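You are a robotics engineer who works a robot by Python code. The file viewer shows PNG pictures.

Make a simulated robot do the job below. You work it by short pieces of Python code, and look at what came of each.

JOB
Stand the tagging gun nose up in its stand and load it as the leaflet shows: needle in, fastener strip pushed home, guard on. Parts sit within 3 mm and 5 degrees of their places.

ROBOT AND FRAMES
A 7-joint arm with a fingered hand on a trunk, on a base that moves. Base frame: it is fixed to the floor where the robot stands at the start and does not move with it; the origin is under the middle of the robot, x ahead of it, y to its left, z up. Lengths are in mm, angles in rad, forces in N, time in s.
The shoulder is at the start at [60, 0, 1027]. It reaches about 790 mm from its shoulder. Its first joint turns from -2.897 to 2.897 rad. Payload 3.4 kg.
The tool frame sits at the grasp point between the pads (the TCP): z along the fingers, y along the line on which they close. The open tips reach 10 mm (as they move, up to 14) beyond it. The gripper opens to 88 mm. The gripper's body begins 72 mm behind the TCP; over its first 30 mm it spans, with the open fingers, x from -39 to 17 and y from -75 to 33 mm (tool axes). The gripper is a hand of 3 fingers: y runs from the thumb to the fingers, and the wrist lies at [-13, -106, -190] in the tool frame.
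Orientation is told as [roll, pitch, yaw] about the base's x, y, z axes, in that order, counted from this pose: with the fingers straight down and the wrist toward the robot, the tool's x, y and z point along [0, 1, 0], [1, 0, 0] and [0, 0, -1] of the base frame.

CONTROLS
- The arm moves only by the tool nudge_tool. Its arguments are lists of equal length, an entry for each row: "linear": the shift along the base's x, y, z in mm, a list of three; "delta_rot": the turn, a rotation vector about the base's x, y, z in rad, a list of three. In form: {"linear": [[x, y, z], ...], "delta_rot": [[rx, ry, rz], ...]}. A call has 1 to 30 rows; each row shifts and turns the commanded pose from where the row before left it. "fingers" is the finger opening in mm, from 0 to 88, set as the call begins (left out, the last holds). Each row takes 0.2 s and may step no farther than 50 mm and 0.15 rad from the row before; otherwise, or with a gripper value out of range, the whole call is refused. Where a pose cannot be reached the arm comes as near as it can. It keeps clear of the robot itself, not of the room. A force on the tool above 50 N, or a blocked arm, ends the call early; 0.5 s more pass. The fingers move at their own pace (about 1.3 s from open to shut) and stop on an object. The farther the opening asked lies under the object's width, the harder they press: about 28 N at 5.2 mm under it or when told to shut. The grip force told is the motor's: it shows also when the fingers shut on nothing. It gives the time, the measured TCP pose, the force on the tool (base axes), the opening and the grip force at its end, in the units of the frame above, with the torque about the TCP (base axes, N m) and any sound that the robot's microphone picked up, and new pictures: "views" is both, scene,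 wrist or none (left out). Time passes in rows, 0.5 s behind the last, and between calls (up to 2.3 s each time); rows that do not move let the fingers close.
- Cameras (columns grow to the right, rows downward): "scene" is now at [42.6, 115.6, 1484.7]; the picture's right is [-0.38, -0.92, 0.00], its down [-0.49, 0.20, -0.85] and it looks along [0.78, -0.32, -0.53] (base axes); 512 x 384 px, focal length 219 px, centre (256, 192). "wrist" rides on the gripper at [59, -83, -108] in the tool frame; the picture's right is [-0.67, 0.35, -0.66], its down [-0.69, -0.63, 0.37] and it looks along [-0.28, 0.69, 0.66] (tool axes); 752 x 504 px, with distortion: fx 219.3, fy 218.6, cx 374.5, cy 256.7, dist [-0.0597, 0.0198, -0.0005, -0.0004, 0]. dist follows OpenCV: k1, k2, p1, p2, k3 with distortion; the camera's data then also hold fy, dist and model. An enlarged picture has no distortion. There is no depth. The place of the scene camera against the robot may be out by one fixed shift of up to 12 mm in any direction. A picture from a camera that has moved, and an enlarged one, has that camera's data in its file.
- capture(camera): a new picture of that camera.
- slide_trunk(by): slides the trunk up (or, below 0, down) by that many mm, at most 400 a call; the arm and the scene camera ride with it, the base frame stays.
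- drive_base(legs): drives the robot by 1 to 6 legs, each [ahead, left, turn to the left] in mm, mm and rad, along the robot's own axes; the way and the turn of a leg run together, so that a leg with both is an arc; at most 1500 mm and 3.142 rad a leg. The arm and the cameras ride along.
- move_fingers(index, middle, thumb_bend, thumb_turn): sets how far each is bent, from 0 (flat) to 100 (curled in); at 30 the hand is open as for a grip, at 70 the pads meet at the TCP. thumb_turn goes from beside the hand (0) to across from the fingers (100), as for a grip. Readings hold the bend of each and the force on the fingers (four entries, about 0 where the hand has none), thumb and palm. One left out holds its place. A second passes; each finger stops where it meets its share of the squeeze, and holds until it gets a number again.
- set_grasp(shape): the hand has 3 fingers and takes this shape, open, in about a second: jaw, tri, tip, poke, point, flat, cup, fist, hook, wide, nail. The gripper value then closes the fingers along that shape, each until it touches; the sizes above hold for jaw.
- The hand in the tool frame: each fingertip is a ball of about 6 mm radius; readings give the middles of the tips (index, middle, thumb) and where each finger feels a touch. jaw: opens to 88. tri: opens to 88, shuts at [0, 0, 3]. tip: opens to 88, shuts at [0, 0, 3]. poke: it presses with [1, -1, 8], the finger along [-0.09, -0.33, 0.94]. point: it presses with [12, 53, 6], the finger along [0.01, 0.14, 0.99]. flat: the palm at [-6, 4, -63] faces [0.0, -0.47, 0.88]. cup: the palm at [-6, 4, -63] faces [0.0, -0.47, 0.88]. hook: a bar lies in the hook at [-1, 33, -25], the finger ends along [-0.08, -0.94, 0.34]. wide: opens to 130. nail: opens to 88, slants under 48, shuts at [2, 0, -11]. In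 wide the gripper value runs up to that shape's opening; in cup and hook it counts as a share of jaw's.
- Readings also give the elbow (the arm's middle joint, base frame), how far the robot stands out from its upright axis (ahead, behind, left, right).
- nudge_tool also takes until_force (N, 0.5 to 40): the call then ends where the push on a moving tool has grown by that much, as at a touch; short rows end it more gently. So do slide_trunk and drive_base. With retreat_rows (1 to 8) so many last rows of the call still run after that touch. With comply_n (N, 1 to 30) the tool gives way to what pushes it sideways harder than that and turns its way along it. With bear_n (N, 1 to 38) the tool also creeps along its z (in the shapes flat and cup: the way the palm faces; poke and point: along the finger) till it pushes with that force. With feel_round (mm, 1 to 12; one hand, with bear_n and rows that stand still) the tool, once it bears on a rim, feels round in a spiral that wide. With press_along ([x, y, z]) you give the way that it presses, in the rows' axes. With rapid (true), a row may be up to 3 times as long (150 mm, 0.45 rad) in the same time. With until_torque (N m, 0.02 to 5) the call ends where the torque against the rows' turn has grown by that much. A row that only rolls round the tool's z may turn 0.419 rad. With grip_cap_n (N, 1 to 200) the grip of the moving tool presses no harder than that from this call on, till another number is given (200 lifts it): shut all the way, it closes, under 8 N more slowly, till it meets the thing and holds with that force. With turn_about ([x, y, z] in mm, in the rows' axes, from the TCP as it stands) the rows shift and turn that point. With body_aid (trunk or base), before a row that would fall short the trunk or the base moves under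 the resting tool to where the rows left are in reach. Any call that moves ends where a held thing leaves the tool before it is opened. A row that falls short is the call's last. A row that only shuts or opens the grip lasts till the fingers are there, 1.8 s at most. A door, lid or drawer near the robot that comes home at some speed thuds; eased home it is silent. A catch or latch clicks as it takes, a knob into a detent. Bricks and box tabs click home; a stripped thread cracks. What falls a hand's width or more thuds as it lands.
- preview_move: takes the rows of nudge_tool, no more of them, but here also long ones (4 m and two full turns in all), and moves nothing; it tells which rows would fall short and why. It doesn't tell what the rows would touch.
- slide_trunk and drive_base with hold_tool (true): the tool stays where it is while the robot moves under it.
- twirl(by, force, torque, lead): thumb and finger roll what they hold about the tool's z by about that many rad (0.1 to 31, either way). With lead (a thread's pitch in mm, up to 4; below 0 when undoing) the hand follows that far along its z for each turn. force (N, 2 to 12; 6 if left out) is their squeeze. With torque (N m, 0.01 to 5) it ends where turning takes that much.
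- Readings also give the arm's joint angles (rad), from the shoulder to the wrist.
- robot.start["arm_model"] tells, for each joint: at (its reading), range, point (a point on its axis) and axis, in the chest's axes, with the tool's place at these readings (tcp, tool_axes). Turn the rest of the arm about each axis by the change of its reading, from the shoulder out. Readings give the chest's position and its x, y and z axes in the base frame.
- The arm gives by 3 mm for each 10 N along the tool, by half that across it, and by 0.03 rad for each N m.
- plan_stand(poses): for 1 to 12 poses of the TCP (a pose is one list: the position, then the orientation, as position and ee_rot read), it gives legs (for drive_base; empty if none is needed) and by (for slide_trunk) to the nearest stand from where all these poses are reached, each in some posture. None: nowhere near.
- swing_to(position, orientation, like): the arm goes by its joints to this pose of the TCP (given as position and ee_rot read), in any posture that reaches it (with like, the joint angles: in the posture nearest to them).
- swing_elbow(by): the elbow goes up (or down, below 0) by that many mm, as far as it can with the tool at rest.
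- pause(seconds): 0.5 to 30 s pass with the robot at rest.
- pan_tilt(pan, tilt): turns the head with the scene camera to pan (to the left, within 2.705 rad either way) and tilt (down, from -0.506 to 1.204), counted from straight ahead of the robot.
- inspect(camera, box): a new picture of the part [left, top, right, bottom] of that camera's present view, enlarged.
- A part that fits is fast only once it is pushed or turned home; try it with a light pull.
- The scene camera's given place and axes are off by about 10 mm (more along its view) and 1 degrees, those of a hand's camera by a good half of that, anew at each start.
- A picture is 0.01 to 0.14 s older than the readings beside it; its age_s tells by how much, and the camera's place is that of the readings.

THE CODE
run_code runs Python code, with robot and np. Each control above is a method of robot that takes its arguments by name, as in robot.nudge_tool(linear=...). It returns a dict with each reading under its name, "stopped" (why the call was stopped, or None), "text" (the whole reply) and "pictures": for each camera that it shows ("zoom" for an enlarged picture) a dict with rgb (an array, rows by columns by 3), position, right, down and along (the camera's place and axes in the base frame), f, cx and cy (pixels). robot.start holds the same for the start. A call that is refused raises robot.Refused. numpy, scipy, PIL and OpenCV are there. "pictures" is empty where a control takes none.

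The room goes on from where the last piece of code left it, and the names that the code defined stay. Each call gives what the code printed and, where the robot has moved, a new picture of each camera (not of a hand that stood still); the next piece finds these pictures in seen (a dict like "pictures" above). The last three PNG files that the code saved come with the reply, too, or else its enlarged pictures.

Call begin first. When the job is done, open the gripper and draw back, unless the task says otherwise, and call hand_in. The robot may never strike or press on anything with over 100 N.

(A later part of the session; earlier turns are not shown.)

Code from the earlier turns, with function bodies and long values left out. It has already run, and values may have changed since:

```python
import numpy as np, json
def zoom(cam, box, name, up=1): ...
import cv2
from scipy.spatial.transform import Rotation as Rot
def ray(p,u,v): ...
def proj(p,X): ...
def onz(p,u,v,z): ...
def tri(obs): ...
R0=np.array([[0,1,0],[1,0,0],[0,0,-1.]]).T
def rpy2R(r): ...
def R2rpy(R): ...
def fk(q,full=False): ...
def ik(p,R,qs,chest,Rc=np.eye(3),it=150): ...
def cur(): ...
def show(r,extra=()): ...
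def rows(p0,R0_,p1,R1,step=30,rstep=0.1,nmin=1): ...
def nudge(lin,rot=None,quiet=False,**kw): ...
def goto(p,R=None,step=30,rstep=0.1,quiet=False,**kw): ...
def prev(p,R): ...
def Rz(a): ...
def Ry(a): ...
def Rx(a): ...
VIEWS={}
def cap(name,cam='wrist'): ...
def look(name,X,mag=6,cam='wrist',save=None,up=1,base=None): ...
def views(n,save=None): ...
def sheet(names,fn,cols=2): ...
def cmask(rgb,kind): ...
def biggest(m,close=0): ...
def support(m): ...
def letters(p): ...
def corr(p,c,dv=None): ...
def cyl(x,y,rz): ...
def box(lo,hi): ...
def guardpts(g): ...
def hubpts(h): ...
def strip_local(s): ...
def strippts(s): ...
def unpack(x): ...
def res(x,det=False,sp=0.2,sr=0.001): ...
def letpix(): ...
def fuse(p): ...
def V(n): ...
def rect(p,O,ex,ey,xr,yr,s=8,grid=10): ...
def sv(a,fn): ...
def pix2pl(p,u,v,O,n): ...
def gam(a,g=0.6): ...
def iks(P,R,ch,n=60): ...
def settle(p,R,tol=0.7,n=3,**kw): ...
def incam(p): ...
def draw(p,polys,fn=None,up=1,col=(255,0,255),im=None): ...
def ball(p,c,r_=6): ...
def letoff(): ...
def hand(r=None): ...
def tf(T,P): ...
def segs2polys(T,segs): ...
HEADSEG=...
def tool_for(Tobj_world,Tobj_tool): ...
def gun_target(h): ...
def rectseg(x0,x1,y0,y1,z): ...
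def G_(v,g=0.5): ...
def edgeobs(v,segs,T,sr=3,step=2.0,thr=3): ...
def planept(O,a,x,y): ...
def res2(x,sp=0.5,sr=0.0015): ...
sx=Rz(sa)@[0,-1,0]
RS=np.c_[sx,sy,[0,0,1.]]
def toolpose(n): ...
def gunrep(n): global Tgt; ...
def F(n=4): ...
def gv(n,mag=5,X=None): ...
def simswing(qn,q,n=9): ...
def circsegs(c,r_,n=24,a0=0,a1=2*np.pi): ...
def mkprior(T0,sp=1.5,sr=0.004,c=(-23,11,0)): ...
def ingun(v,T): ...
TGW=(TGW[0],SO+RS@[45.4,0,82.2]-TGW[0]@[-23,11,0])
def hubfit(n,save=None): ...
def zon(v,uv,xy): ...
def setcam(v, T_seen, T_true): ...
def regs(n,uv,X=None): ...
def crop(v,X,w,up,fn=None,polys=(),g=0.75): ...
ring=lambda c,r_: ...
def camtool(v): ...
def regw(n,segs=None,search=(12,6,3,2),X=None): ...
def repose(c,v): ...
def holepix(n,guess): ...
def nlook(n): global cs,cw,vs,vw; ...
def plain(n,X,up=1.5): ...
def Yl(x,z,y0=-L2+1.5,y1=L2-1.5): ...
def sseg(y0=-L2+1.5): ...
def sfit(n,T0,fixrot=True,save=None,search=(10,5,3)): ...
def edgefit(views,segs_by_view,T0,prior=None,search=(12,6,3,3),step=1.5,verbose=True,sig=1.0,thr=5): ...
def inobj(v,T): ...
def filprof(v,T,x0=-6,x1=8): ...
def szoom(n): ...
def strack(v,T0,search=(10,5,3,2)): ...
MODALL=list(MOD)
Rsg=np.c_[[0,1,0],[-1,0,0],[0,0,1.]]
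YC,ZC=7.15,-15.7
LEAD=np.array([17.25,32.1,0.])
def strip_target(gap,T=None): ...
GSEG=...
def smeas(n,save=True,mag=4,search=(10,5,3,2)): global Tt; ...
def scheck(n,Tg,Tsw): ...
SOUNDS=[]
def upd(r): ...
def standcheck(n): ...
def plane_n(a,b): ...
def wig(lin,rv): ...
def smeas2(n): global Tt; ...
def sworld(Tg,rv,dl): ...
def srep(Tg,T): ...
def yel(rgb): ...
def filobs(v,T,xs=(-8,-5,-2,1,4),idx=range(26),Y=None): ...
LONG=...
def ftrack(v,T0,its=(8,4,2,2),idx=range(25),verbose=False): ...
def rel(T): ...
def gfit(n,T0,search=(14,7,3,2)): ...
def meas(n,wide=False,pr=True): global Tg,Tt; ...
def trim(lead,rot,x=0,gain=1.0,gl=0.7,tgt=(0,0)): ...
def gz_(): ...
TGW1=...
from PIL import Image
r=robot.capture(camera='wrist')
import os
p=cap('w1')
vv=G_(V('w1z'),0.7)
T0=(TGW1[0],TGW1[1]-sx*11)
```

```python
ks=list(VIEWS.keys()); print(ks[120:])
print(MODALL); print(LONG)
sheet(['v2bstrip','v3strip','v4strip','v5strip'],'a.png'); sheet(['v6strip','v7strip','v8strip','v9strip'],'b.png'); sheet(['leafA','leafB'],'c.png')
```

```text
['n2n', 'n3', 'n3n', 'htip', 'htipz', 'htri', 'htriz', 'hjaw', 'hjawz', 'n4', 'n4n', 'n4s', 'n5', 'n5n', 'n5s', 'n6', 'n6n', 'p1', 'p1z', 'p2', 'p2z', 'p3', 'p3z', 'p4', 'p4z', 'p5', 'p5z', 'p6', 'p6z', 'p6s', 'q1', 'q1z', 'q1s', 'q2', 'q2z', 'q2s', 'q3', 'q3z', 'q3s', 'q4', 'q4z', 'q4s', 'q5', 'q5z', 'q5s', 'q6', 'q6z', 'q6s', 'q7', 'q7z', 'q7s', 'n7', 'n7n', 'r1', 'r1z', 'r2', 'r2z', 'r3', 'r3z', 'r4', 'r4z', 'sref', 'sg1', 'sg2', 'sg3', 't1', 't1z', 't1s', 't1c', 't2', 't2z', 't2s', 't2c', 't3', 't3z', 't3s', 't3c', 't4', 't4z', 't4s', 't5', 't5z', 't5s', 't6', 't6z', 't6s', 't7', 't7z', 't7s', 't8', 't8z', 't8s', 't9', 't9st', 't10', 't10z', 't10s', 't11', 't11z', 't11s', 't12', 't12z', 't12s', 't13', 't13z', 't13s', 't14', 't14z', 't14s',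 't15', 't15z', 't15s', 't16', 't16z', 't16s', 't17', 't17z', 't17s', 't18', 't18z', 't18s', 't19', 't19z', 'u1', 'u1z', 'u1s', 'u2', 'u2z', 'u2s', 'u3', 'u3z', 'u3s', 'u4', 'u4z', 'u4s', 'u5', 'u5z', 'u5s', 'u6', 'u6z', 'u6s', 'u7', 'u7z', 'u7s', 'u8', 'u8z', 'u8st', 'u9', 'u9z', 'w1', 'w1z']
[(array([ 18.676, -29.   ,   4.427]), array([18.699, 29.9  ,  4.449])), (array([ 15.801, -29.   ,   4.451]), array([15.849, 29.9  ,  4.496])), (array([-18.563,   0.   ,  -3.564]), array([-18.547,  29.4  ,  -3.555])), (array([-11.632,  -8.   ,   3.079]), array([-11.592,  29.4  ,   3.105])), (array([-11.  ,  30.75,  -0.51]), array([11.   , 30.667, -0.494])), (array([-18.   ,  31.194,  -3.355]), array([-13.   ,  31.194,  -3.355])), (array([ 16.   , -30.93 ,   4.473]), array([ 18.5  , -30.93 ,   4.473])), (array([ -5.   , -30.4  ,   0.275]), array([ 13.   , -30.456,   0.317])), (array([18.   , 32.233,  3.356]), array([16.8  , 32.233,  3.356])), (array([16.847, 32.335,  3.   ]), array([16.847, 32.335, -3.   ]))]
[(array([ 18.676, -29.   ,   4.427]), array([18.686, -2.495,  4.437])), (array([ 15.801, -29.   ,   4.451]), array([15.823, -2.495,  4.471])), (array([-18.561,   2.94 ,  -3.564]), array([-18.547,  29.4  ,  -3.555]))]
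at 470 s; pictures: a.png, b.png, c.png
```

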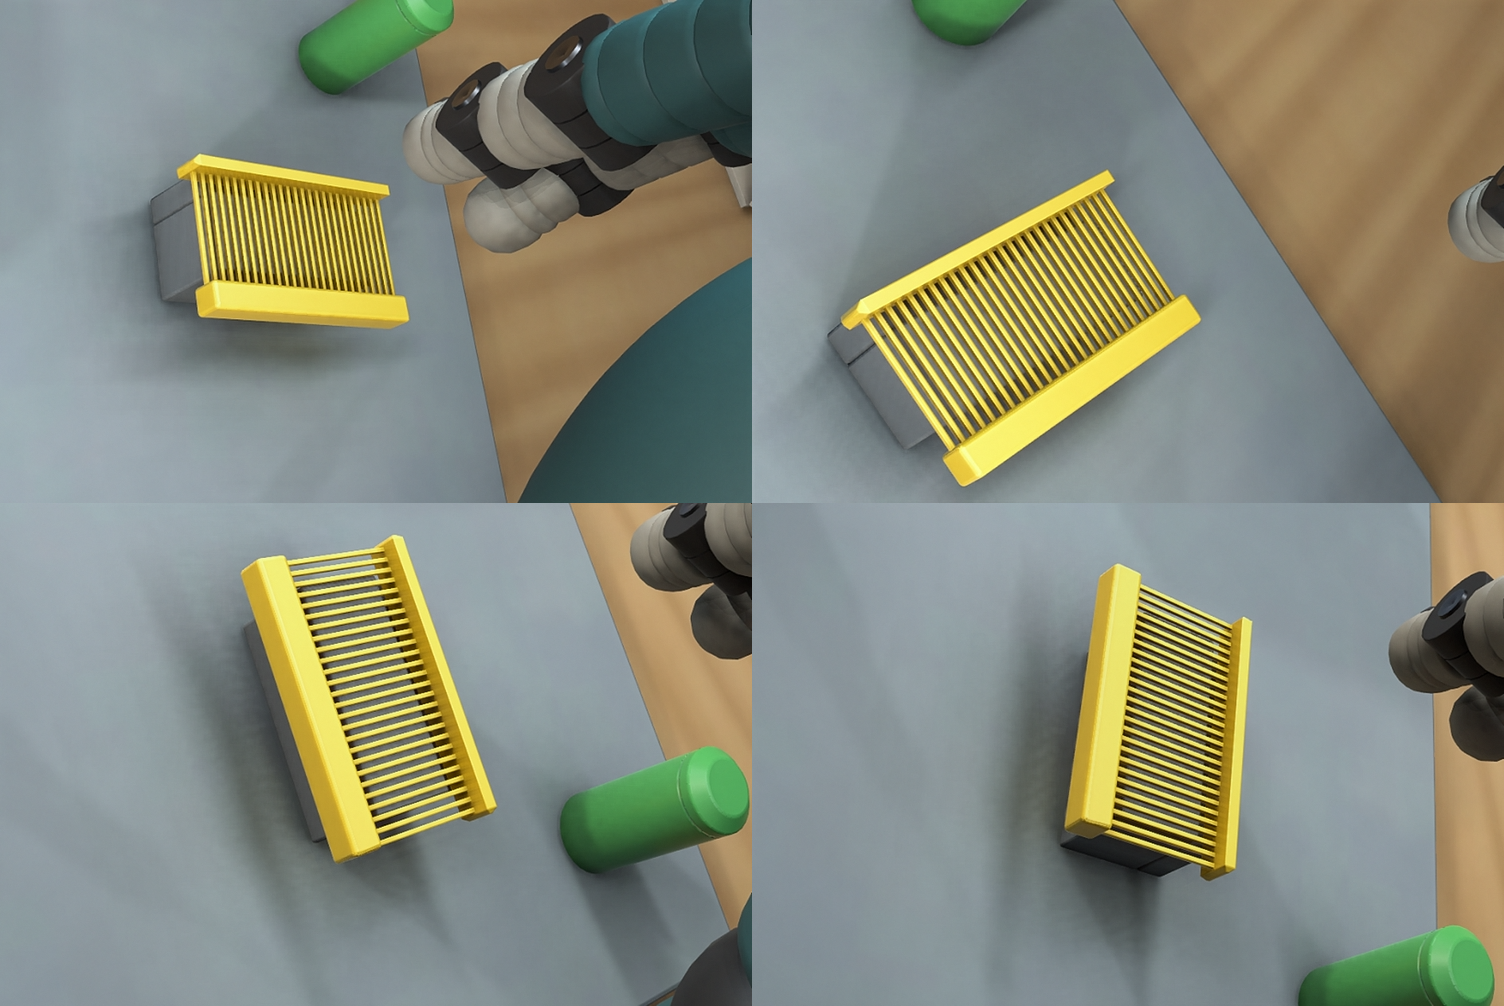

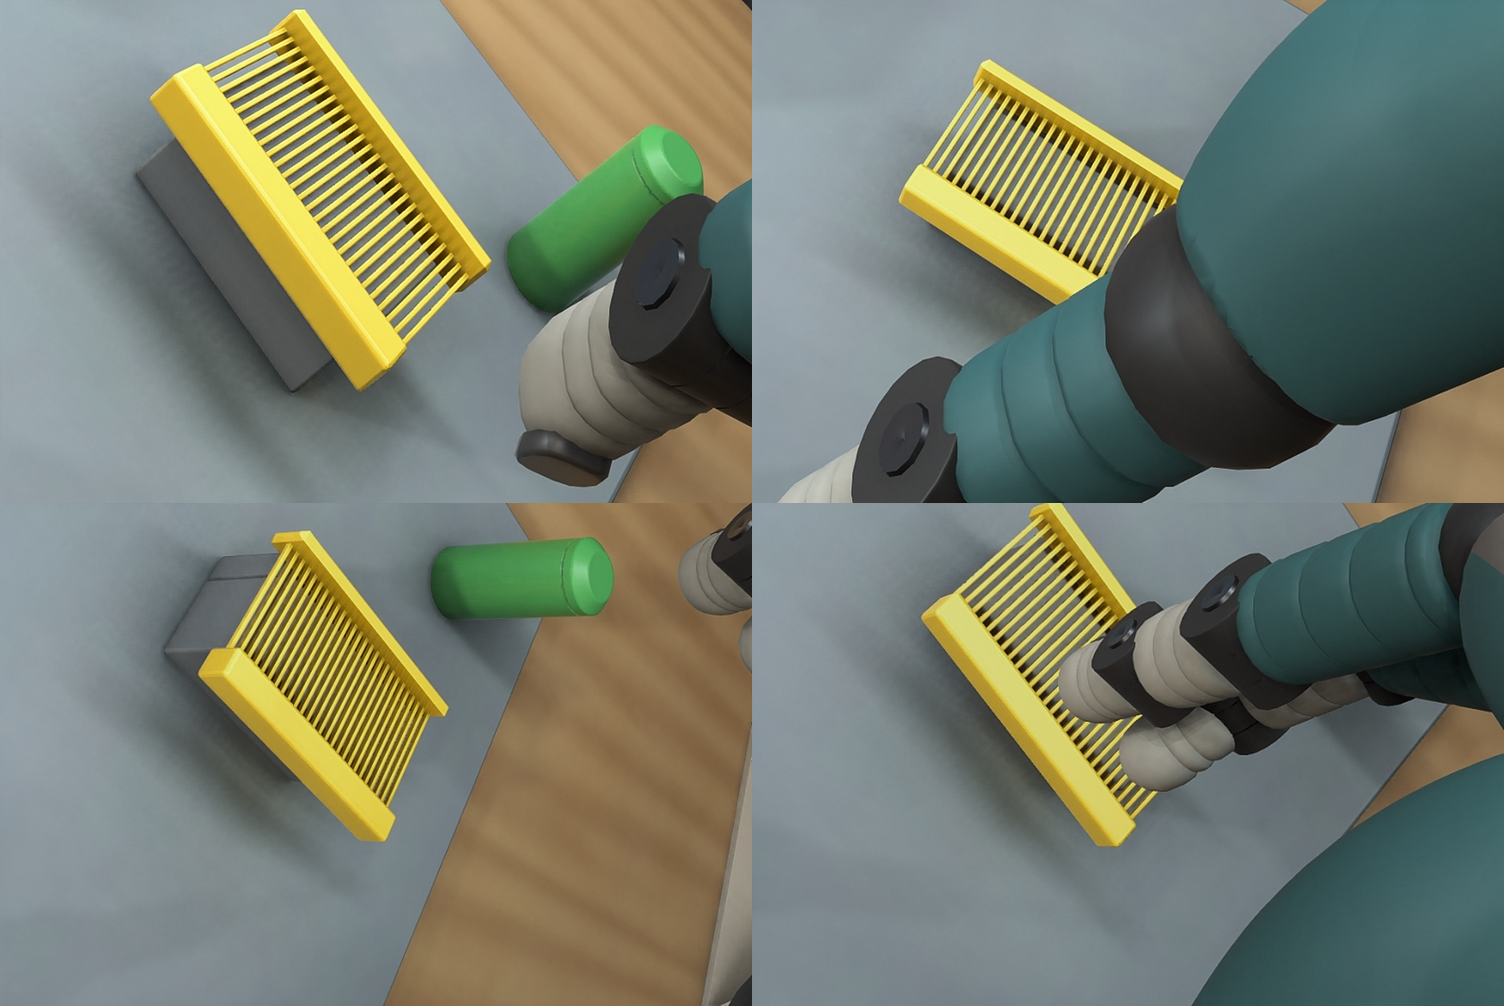

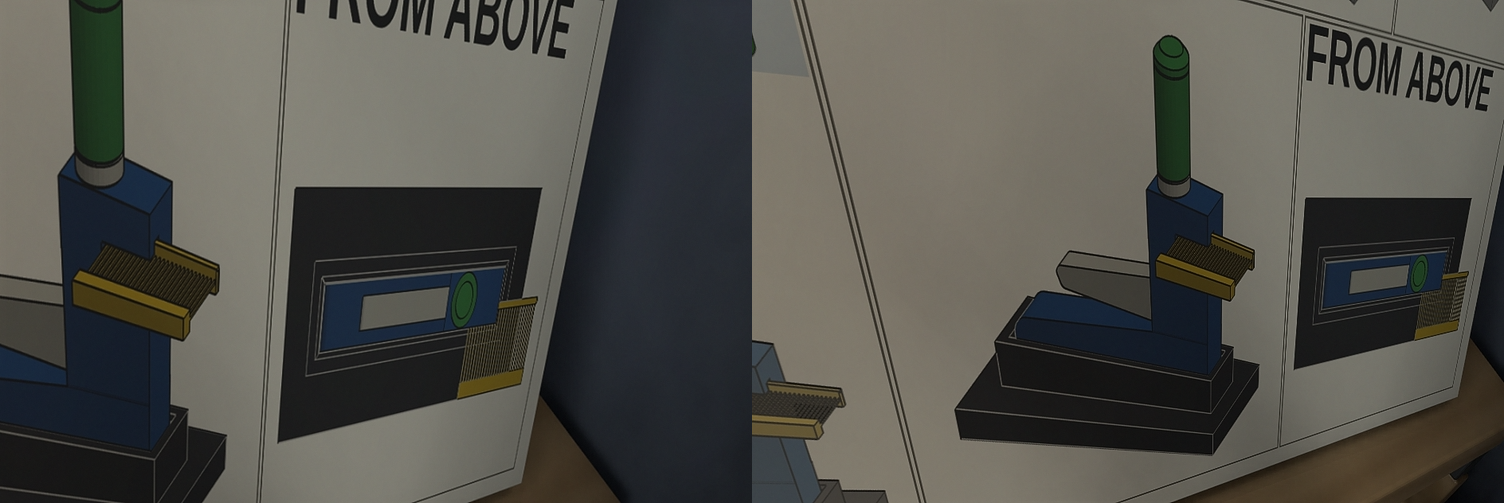

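```python
TGW_old=TGW; 
T0=(TGW1[0],TGW1[1]-sx*10.3)
vv=G_(V('w1z'),0.7)
G2=GSEG+[((-45.8,0,-20),(-45.8,0,-60))]
c=np.array([-20,7,-15.])
def pr(R,t):
    e=R@c+t-tf(T0,c); return np.r_[e/3,Rot.from_matrix(R@TGW[0].T).as_rotvec()/np.array([0.015,0.015,0.04])]
Tg=edgefit([vv],[G2],T0,prior=pr,search=(14,7,3,2),step=1,sig=2.0)
print(Tg[1],Rot.from_matrix(TGW[0].T@Tg[0]).as_rotvec(), (Tg[1]-TGW[1])@RS)
Ts0=sworld(Tg,[0.15,0,0],[0,0,0])
draw(vv,segs2polys(Tg,G2)+segs2polys(Ts0,MODALL),'a.png',up=2)
Ts1=ftrack(vv,Ts0,its=(10,5,2,2),verbose=True)
print('lead',(tf(Ts1,LEAD)-Tg[1])@Tg[0]-[0,YC,ZC],'rot deg',np.degrees(Rot.from_matrix(Tg[0].T@Ts1[0]@Rsg.T).as_rotvec()))
draw(vv,segs2polys(Tg,G2)+segs2polys(Ts1,MODALL),'b.png',up=2)
```

```text
edgefit n 171 median 0.25
[ 662.74  -414.744  915.708] [-0.007  0.     0.004] [-12.395   0.664   0.312]
  ftrack 119 111 0.08 0.03
lead [-25.843  -0.246   0.807] rot deg [9.489 0.904 0.267]
at 470 s; pictures: a.png, b.png
```

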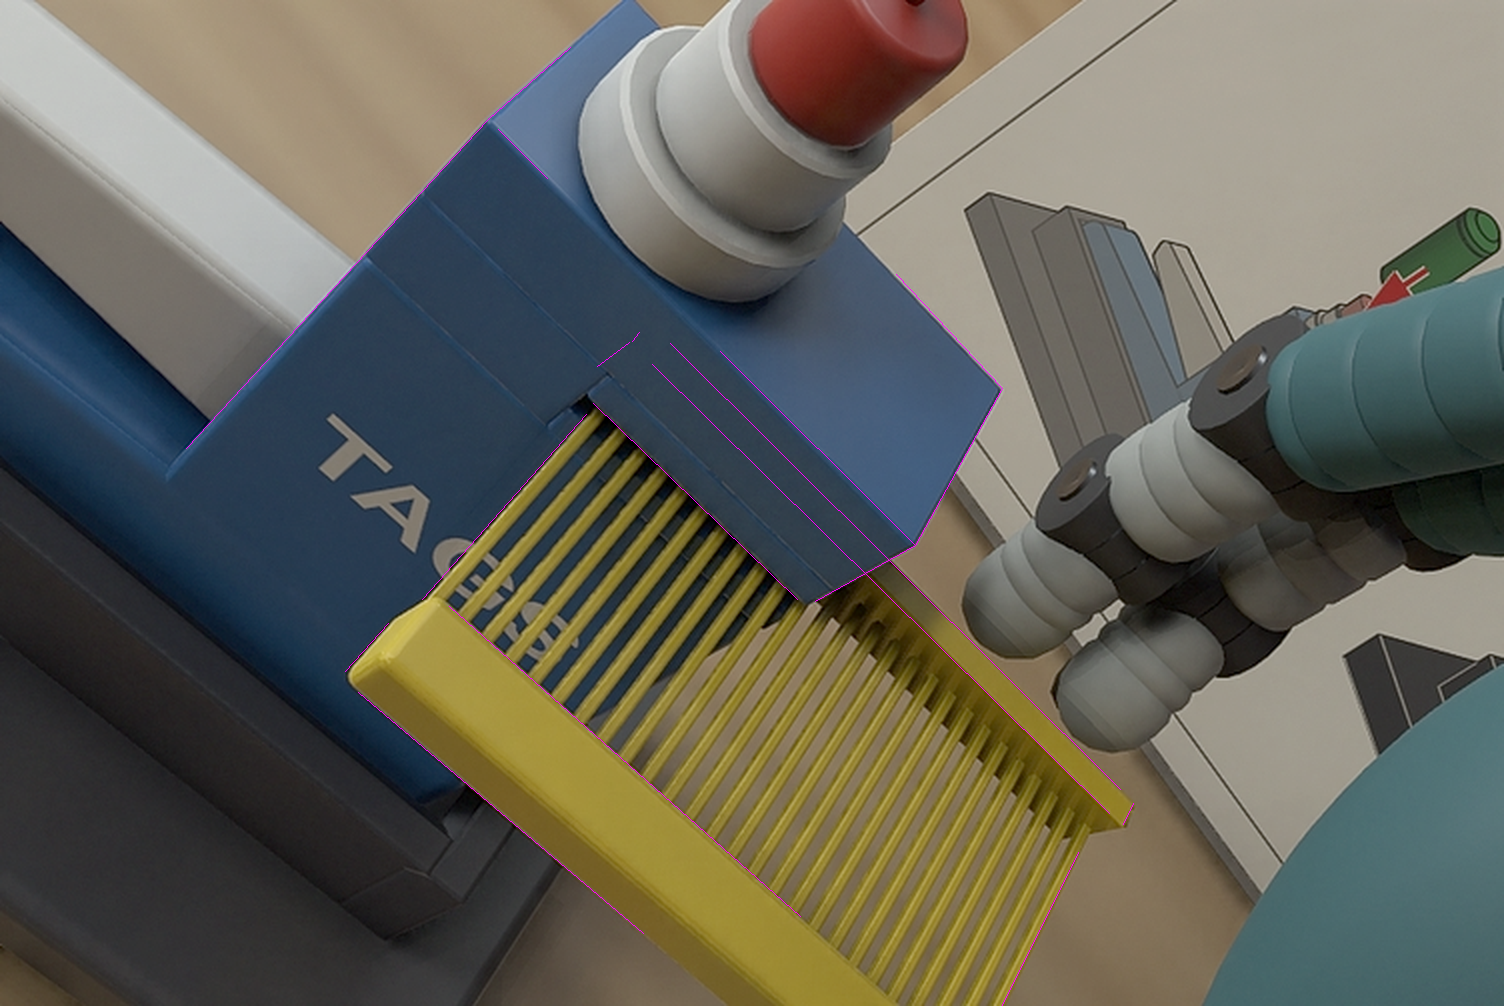

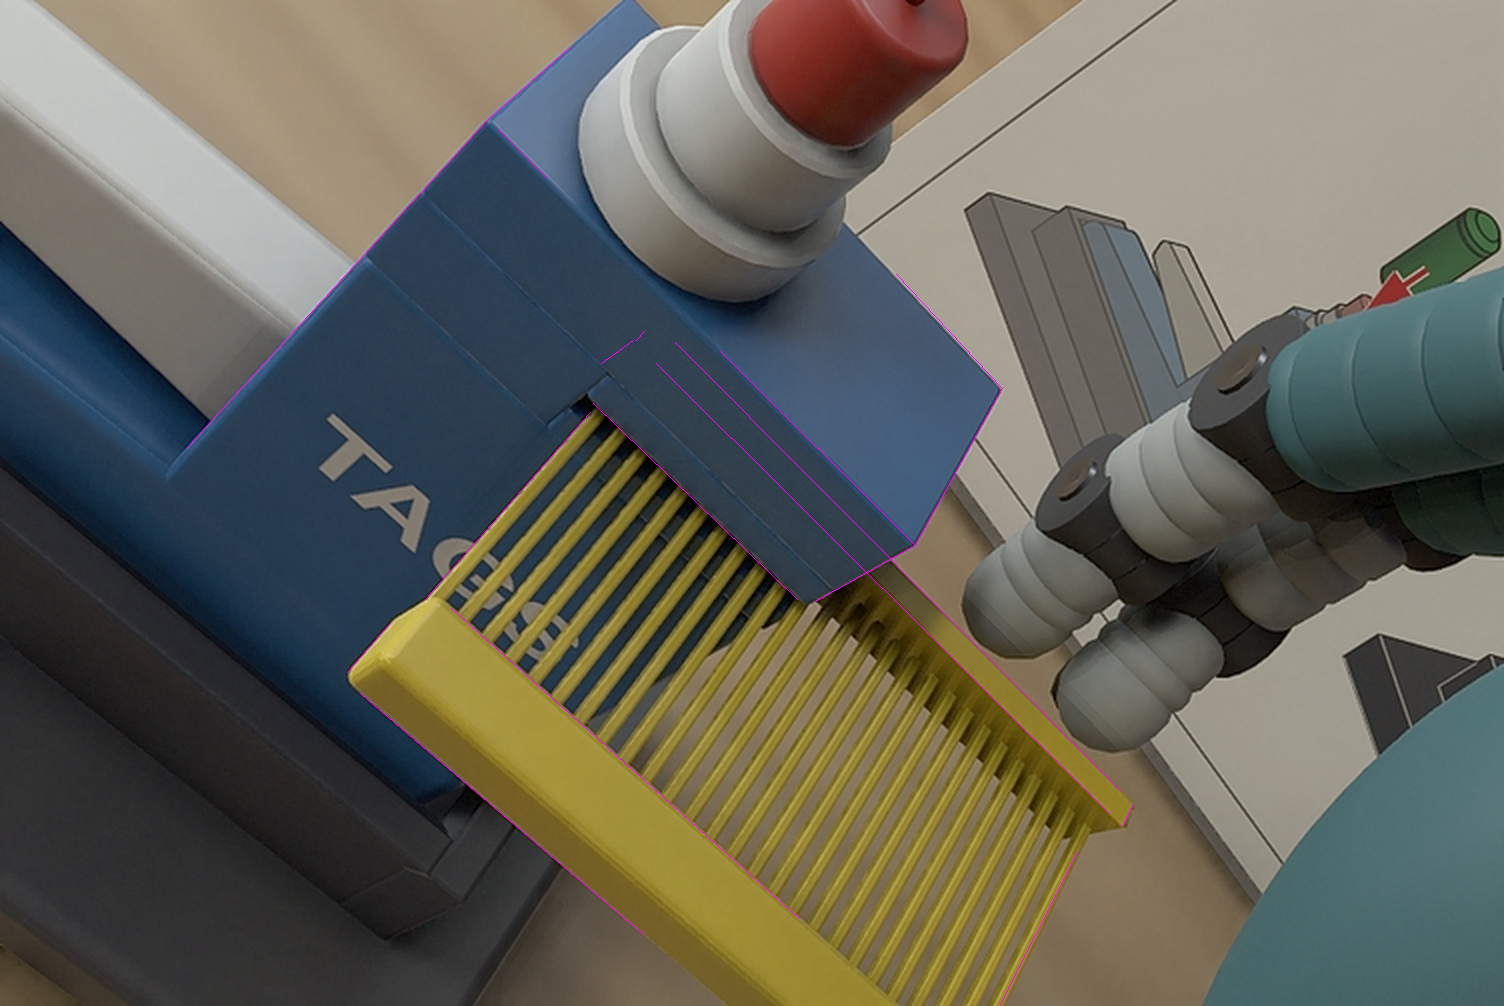

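```python
TGW=(Tg[0].copy(),Tg[1].copy()); TGW1=TGW; TSW=Ts1
nudge([sx*1+[0,0,6]]*4+[[0,0,0]],until_force=3)
r=robot.slide_trunk(by=111); upd(r); show(r,['joint angles','elbow'])
print(r.keys())
r=robot.set_grasp(shape='tip'); upd(r); hand(r)
r=nudge([[0,0,0]]*3,fingers=88,grip_cap_n=5); hand(r)
```

```text
t 471.2 stopped: None position=[661.3, -446.5, 924.6] ee_rot=[-0.002, 0.0, 0.258] ft_force=[0.2, 0.4, 0.4] moment=[0.0, 0.05, 0.02] gripper_width=54.7 grip_force=0.1
t 473.2 stopped: None position=[662.5, -448.3, 1036.3] ee_rot=[-0.002, 0.0, 0.26] ft_force=[-0.1, 1.1, -0.7] moment=[0.02, -0.01, 0.04] gripper_width=54.7 grip_force=0.1 joint angles=[0.623, 0.611, -0.578, 1.143, 0.967, 1.393, -1.499] elbow=[422.7, -205.8, 1224.1]
dict_keys(['stopped', 'text', 'time', 'position', 'ee_rot', 'ft_force', 'moment', 'gripper_width', 'grip_force', 'shape', 'bend', 'finger forces', 'fingertips', 'joint angles', 'elbow', 'trunk travel left (down, up)', 'robot x, y, heading', 'stands out', 'chest position', 'chest axes', 'head pan, tilt', 'pictures'])
  tips [[1.9, 49.5, 1.9], [-8.3, -3.4, -37.1], [0.8, -49.0, 2.1]] forces [0.0, 0.0, 0.0, 0.0, 0.0, 0.1] bend [31.0, 92.0, 35.0, 98.0]
t 474.9 stopped: None position=[662.0, -448.0, 1037.0] ee_rot=[-0.002, 0.0, 0.26] ft_force=[-0.5, -1.2, -0.7] moment=[-0.02, -0.02, -0.03] gripper_width=81.8 grip_force=0.1
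  tips [[1.9, 49.5, 1.9], [-8.0, -3.1, -38.8], [0.4, -50.0, 0.8]] forces [0.0, 0.0, 0.0, 0.0, 0.1, 0.0] bend [30.0, 93.0, 35.0, 98.0]
at 475 s; pictures: scene, wrist
```

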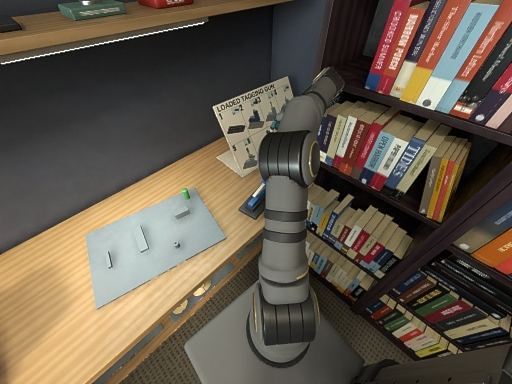

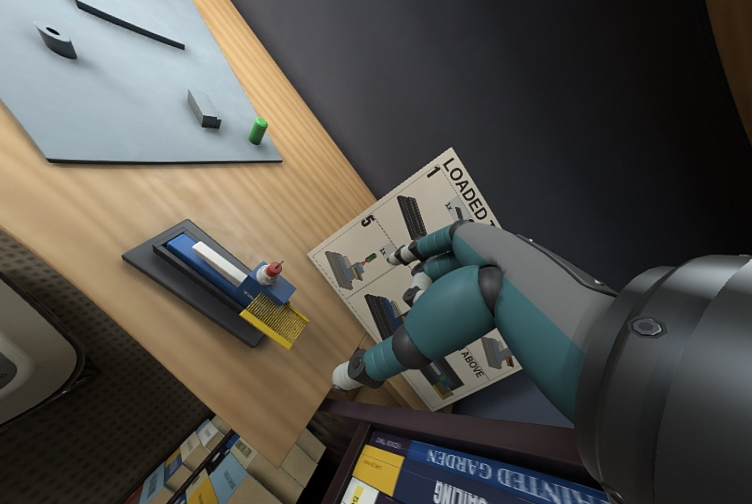

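```python
gx,gy,gz=TGW[0].T
def Rsq(th): return Rot.from_rotvec(gx*th).as_matrix()@np.c_[gy,gx,-gz]
print(np.linalg.det(Rsq(0)),R2rpy(Rsq(0)),R2rpy(Rsq(0.75)))
BEND=tf(TSW,[17.25,-30.93,0]); print('bar end in gun',(BEND-TGW[1])@TGW[0])
Rq=Rsq(0.75)
Pq=BEND-Rq@np.array([1.9,49.5-6-2.3,1.9]); print(Pq,(Pq-TGW[1])@TGW[0])
Pa=Pq-Rq[:,2]*60+[0,0,50]
prev(Pa,Rq)
print(robot.start['arm_model'])
```

```text
1.0 [-0.007  0.    -1.306] [ 0.743  0.    -1.306]
bar end in gun [ 37.178   7.278 -15.858]
[ 666.011 -409.687  899.913] [ -4.022   4.593 -15.763]
every row is in reach
fingertips at the last pose, as now bent (base frame): [[642.0, -467.0, 992.0], [595.0, -425.0, 1016.0], [615.0, -371.0, 992.0]]
{'at': [0.36338, -0.54576, -0.28938, 2.20819, 0.27803, 0.94946, -0.75608], 'range': [[-2.86234, 2.86234], [-1.46608, 2.05949], [-2.56563, 2.56563], [0.03491, 2.56563], [-2.86234, 2.86234], [-2.00713, 2.00713], [-3.00197, 3.00197]], 'point': [[60.8, -0.4, -153.2], [60.9, -0.4, 0.3], [23.0, 14.0, 67.1], [-42.5, 28.4, 240.0], [39.5, -33.4, 262.7], [213.2, -151.2, 239.5], [255.3, -151.3, 183.6]], 'axis': [[-0.0009, 0.0004, -1.0], [0.3554, 0.9347, 0.0001], [-0.4845, 0.1842, 0.8552], [0.5688, 0.8091, 0.148], [0.8225, -0.5581, -0.1098], [0.5486, 0.7274, 0.4121], [0.6009, -0.0004, -0.7993]], 'slides': [False, False, False, False, False, False, False], 'tcp': [318.9, -138.6, 49.6], 'tool_axes': [[0.0003, 1.0, -0.0002], [1.0, -0.0003, -0.0012], [-0.0012, -0.0002, -1.0]]}
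at 477 s; pictures: scene, wrist
```

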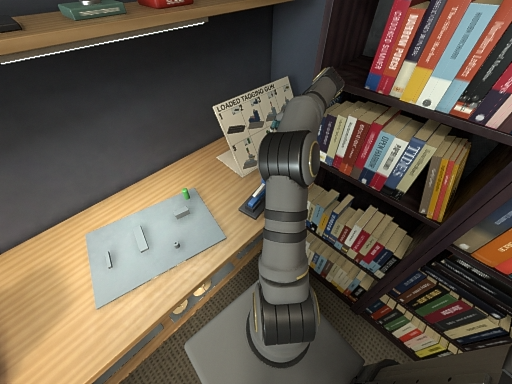

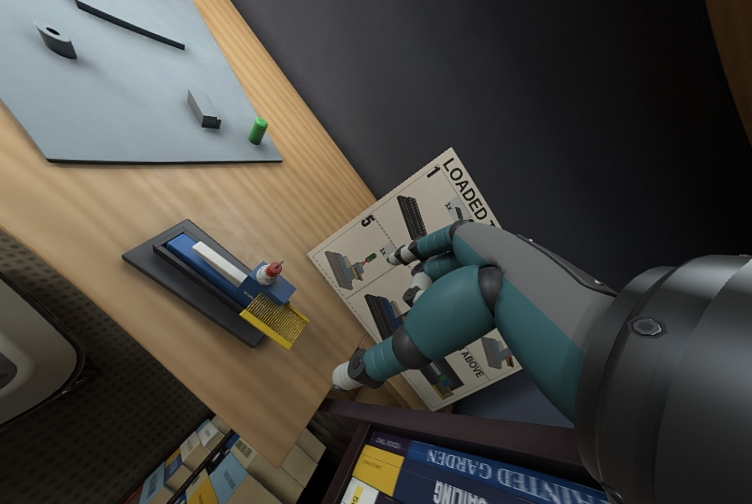

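```python
goto(Pa+[0,0,30],Rq,step=20,rstep=0.08)
goto(Pa,Rq,step=15)
p=cap('w2'); z=look('w2z',tf(TGW,[-5,3,-10]),4,base=p)
draw(G_(V('w2z'),0.7),segs2polys(TGW,HEADSEG)+segs2polys(TSW,MODALL),'a.png',up=2)
prev(Pq,Rq)
```

```text
t 483.8 stopped: None position=[626.4, -419.6, 1024.6] ee_rot=[0.748, -0.004, -1.306] ft_force=[-0.3, -0.1, 0.1] moment=[0.01, 0.02, 0.0] gripper_width=81.8 grip_force=0.0 joint angles=[0.384, -0.019, -0.606, 2.135, 1.227, 0.349, -0.476] elbow=[310.3, -115.2, 1287.4]
t 484.9 stopped: None position=[627.3, -420.1, 993.8] ee_rot=[0.743, 0.004, -1.306] ft_force=[-0.5, -0.8, -0.2] moment=[-0.02, 0.0, -0.04] gripper_width=81.8 grip_force=0.0 joint angles=[0.398, 0.059, -0.609, 2.169, 1.511, 0.368, -0.752] elbow=[327.9, -124.2, 1285.1]
every row is in reach
fingertips at the last pose, as now bent (base frame): [[681.0, -455.0, 897.0], [634.0, -414.0, 921.0], [654.0, -360.0, 898.0]]
at 486 s; pictures: scene, wrist, a.png
```

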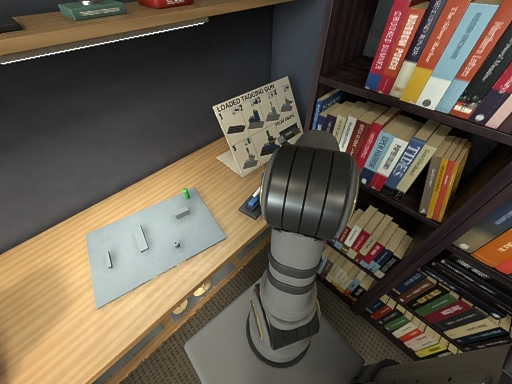

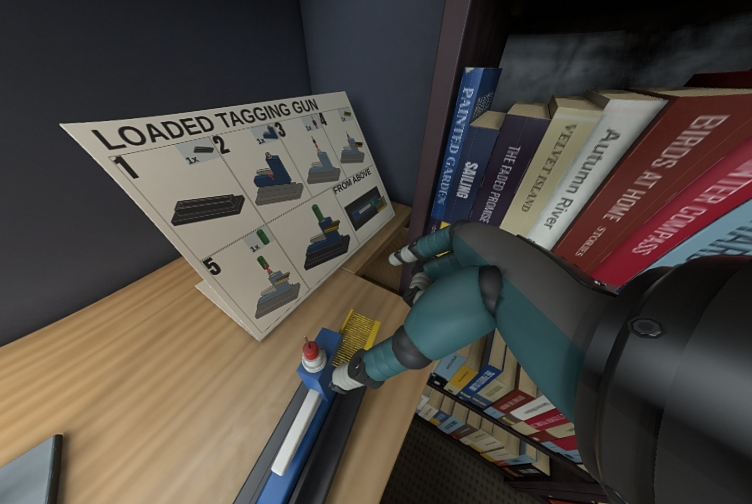

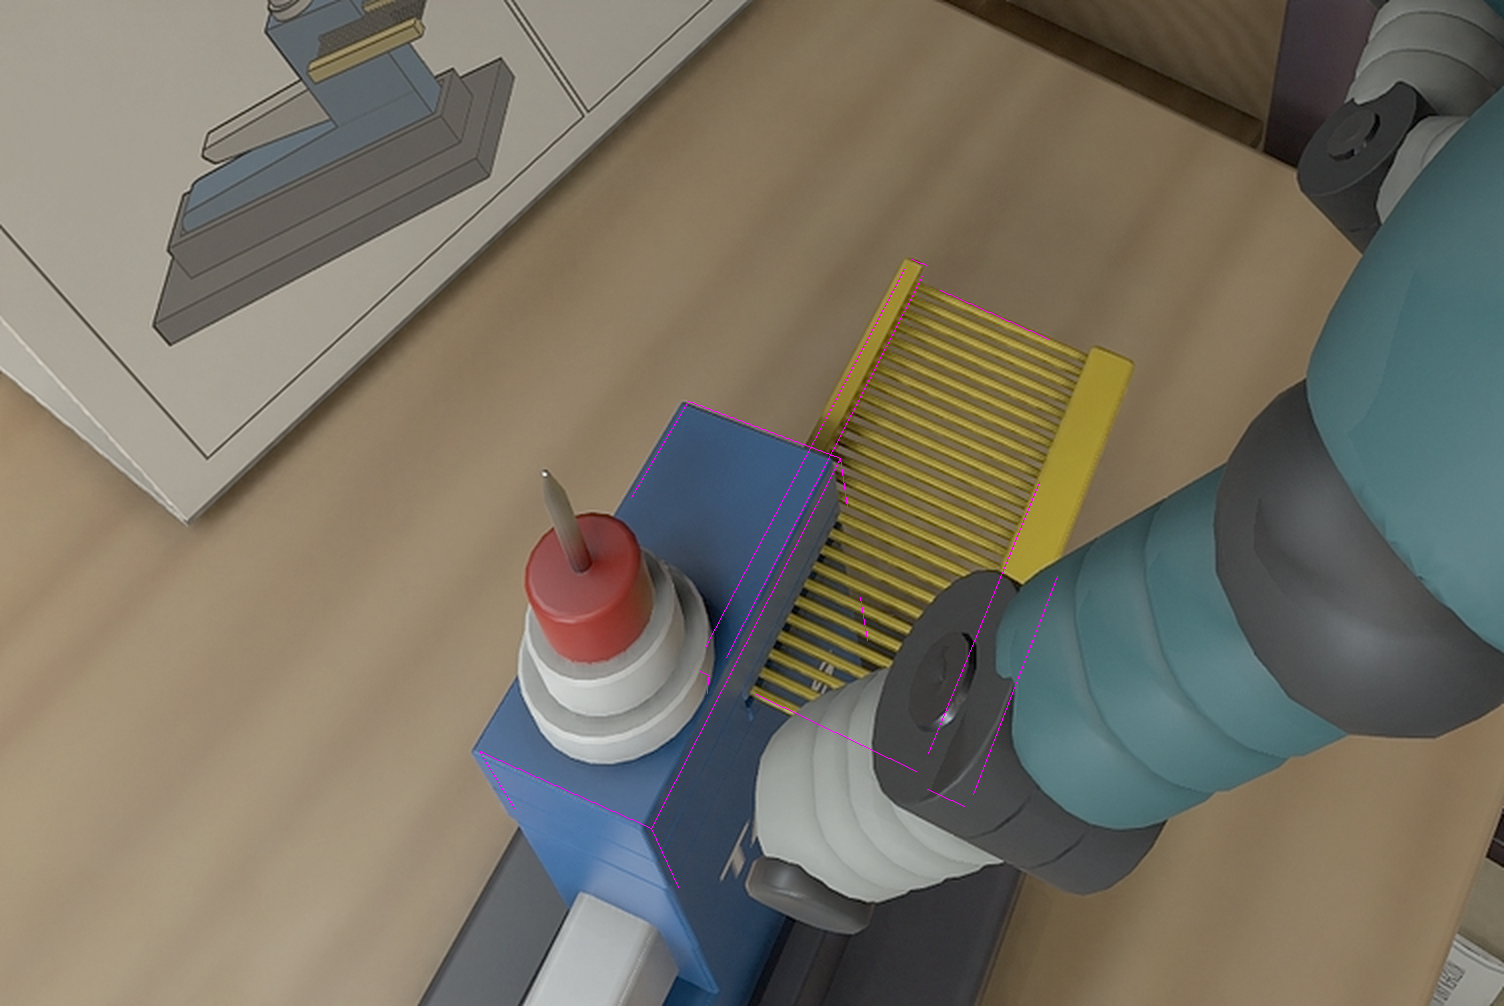

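```python
look('leafC',(345,135),6,base=p,save='a.png',up=2); look('leafD',(340,228),6,base=p,save='b.png',up=2); look('leafE',(270,275),6,base=p,save='c.png',up=2)
```

```text
at 489 s; pictures: a.png, b.png, c.png
```

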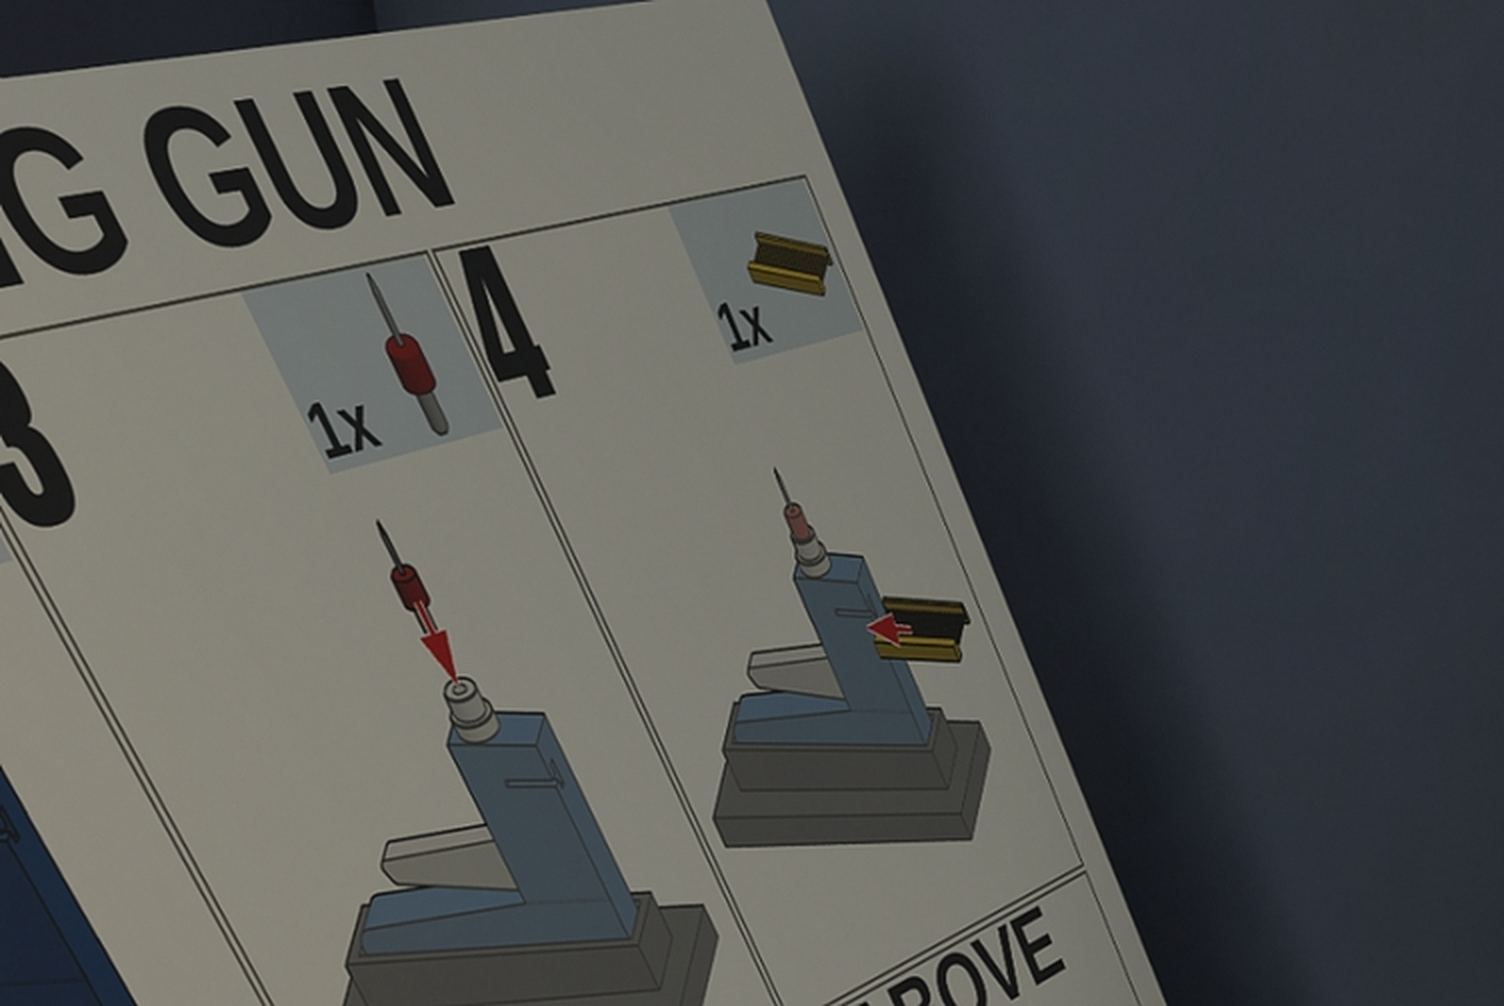

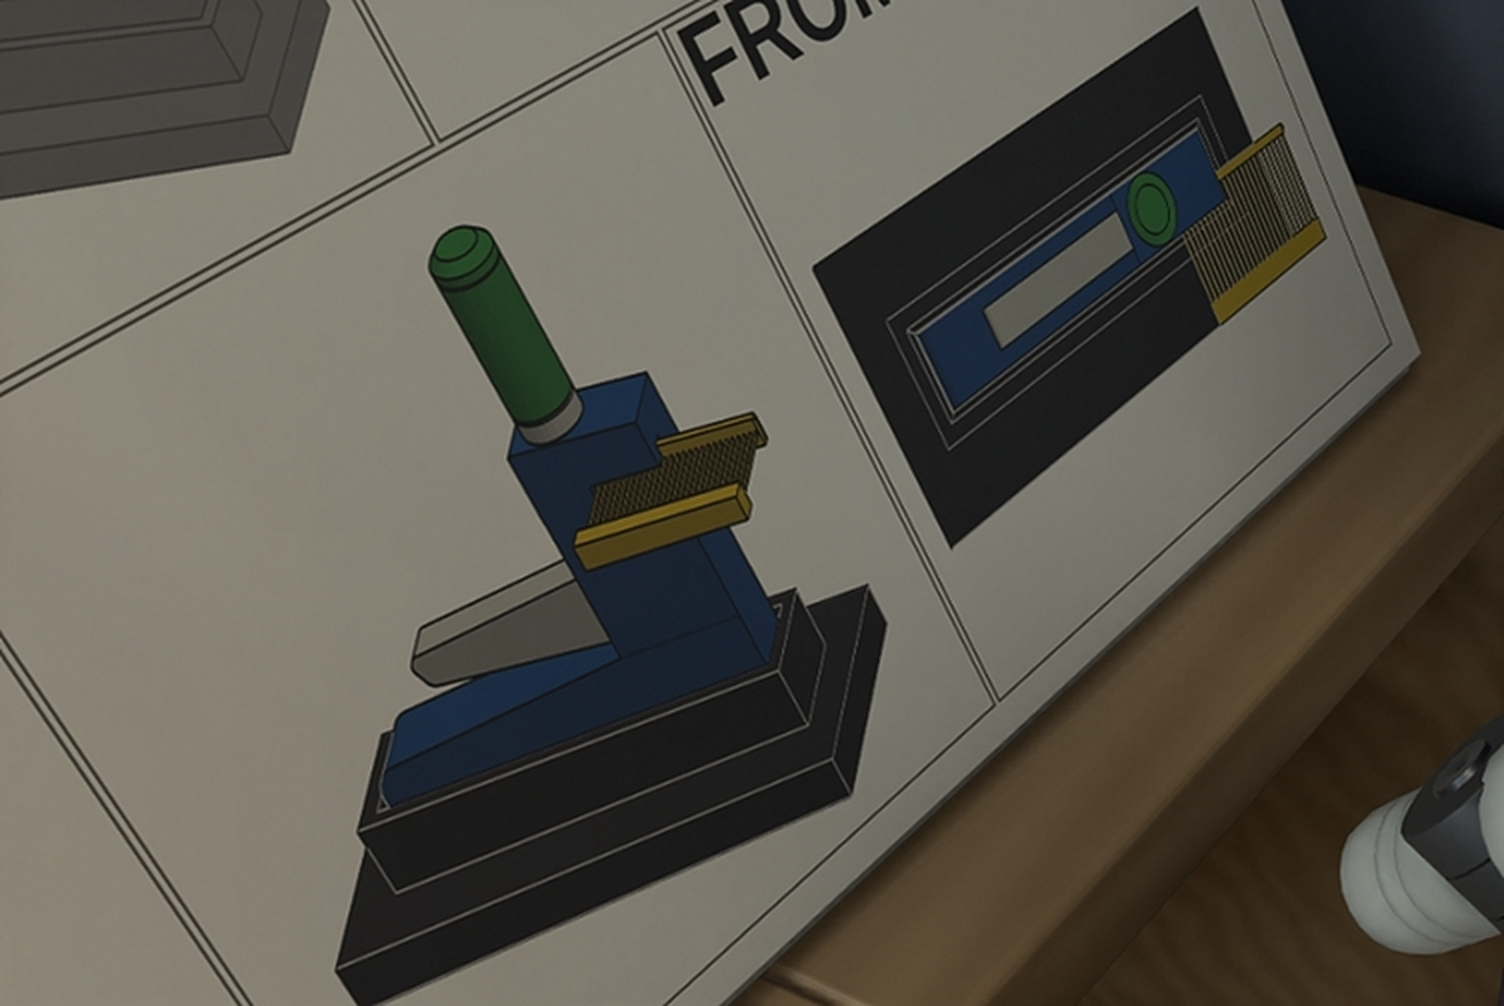

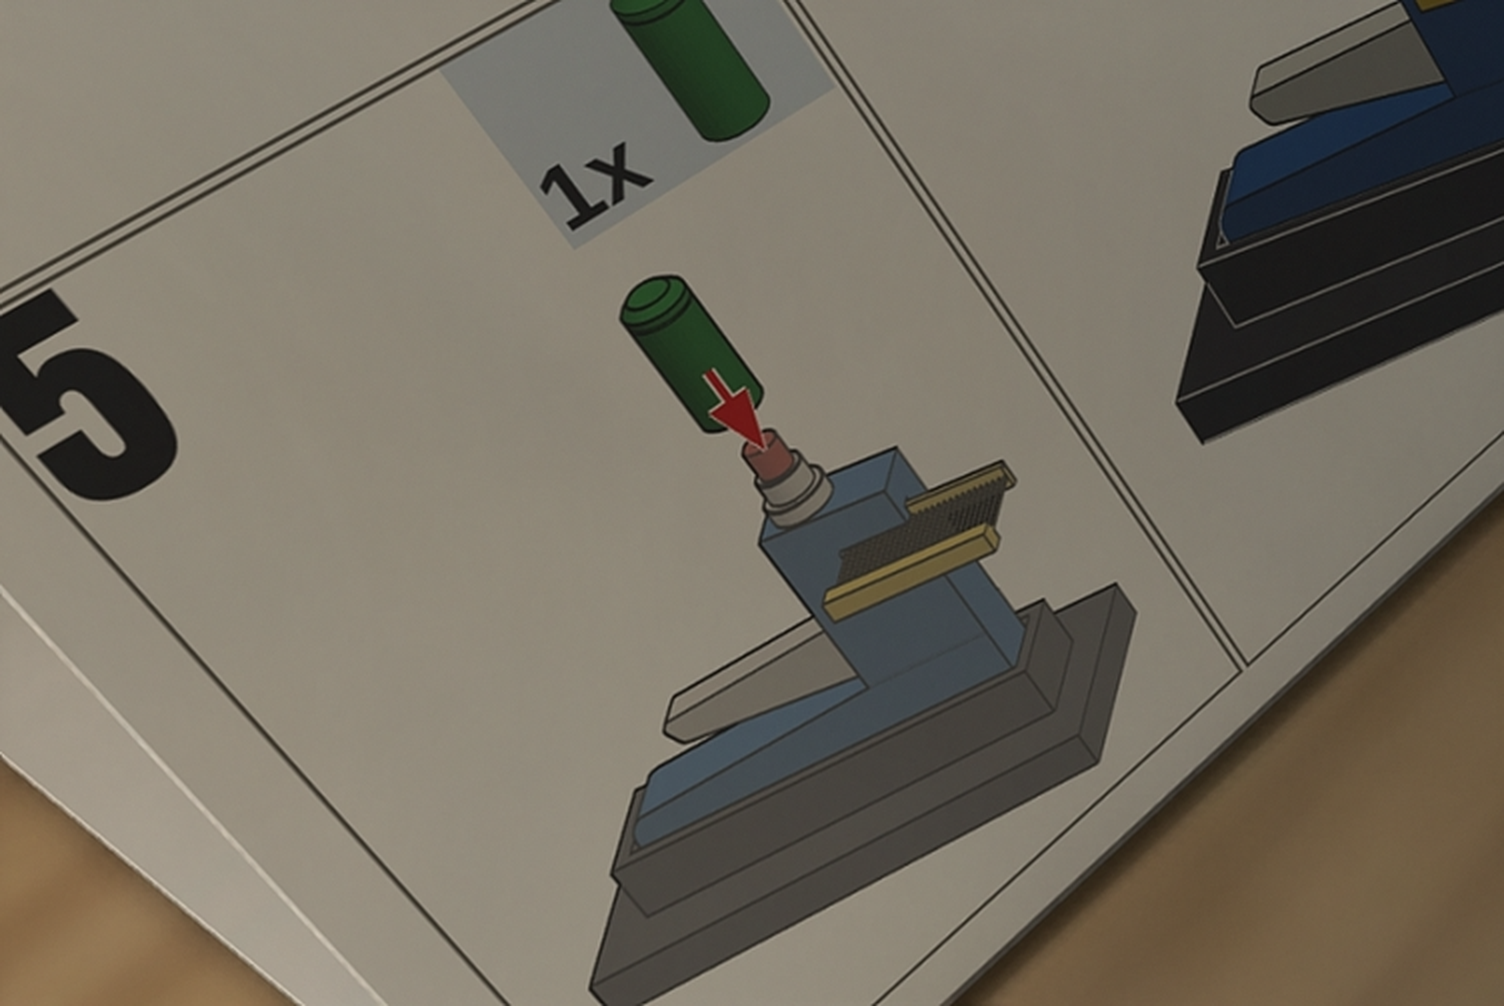

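```python
im=VIEWS['leafD']['rgb']
# base plate corners (2x picture coordinates): TL, TR, BL and panel frame for the vanishing lines
def L(a,b): return np.cross([*a,1],[*b,1])
TL=(813,267); TR=(1198,7); BL=(951,548)
bot=L(BL,(1219,325)); rgt=L(TR,(1252,141)); BR=np.cross(bot,rgt); BR=BR[:2]/BR[2]; print(BR)
src=np.float32([TL,TR,BR,BL])/2-0.5
s=8; W_,H_=170,85
dst=np.float32([[0,0],[W_,0],[W_,H_],[0,H_]])*s+[5*s,5*s]
Hm=cv2.getPerspectiveTransform(src,np.float32(dst))
out=cv2.warpPerspective(im,Hm,(int((W_+45)*s),int((H_+15)*s)),flags=cv2.INTER_CUBIC)
out=(np.clip(out/255*1.8,0,1)**0.8*255).astype('u1')
Image.fromarray(out).save('a.png')
Image.fromarray(out[200:800,900:]).resize((820*2,1200),Image.LANCZOS).save('b.png')
```

```text
[1299.242  258.231]
at 489 s; pictures: a.png, b.png
```

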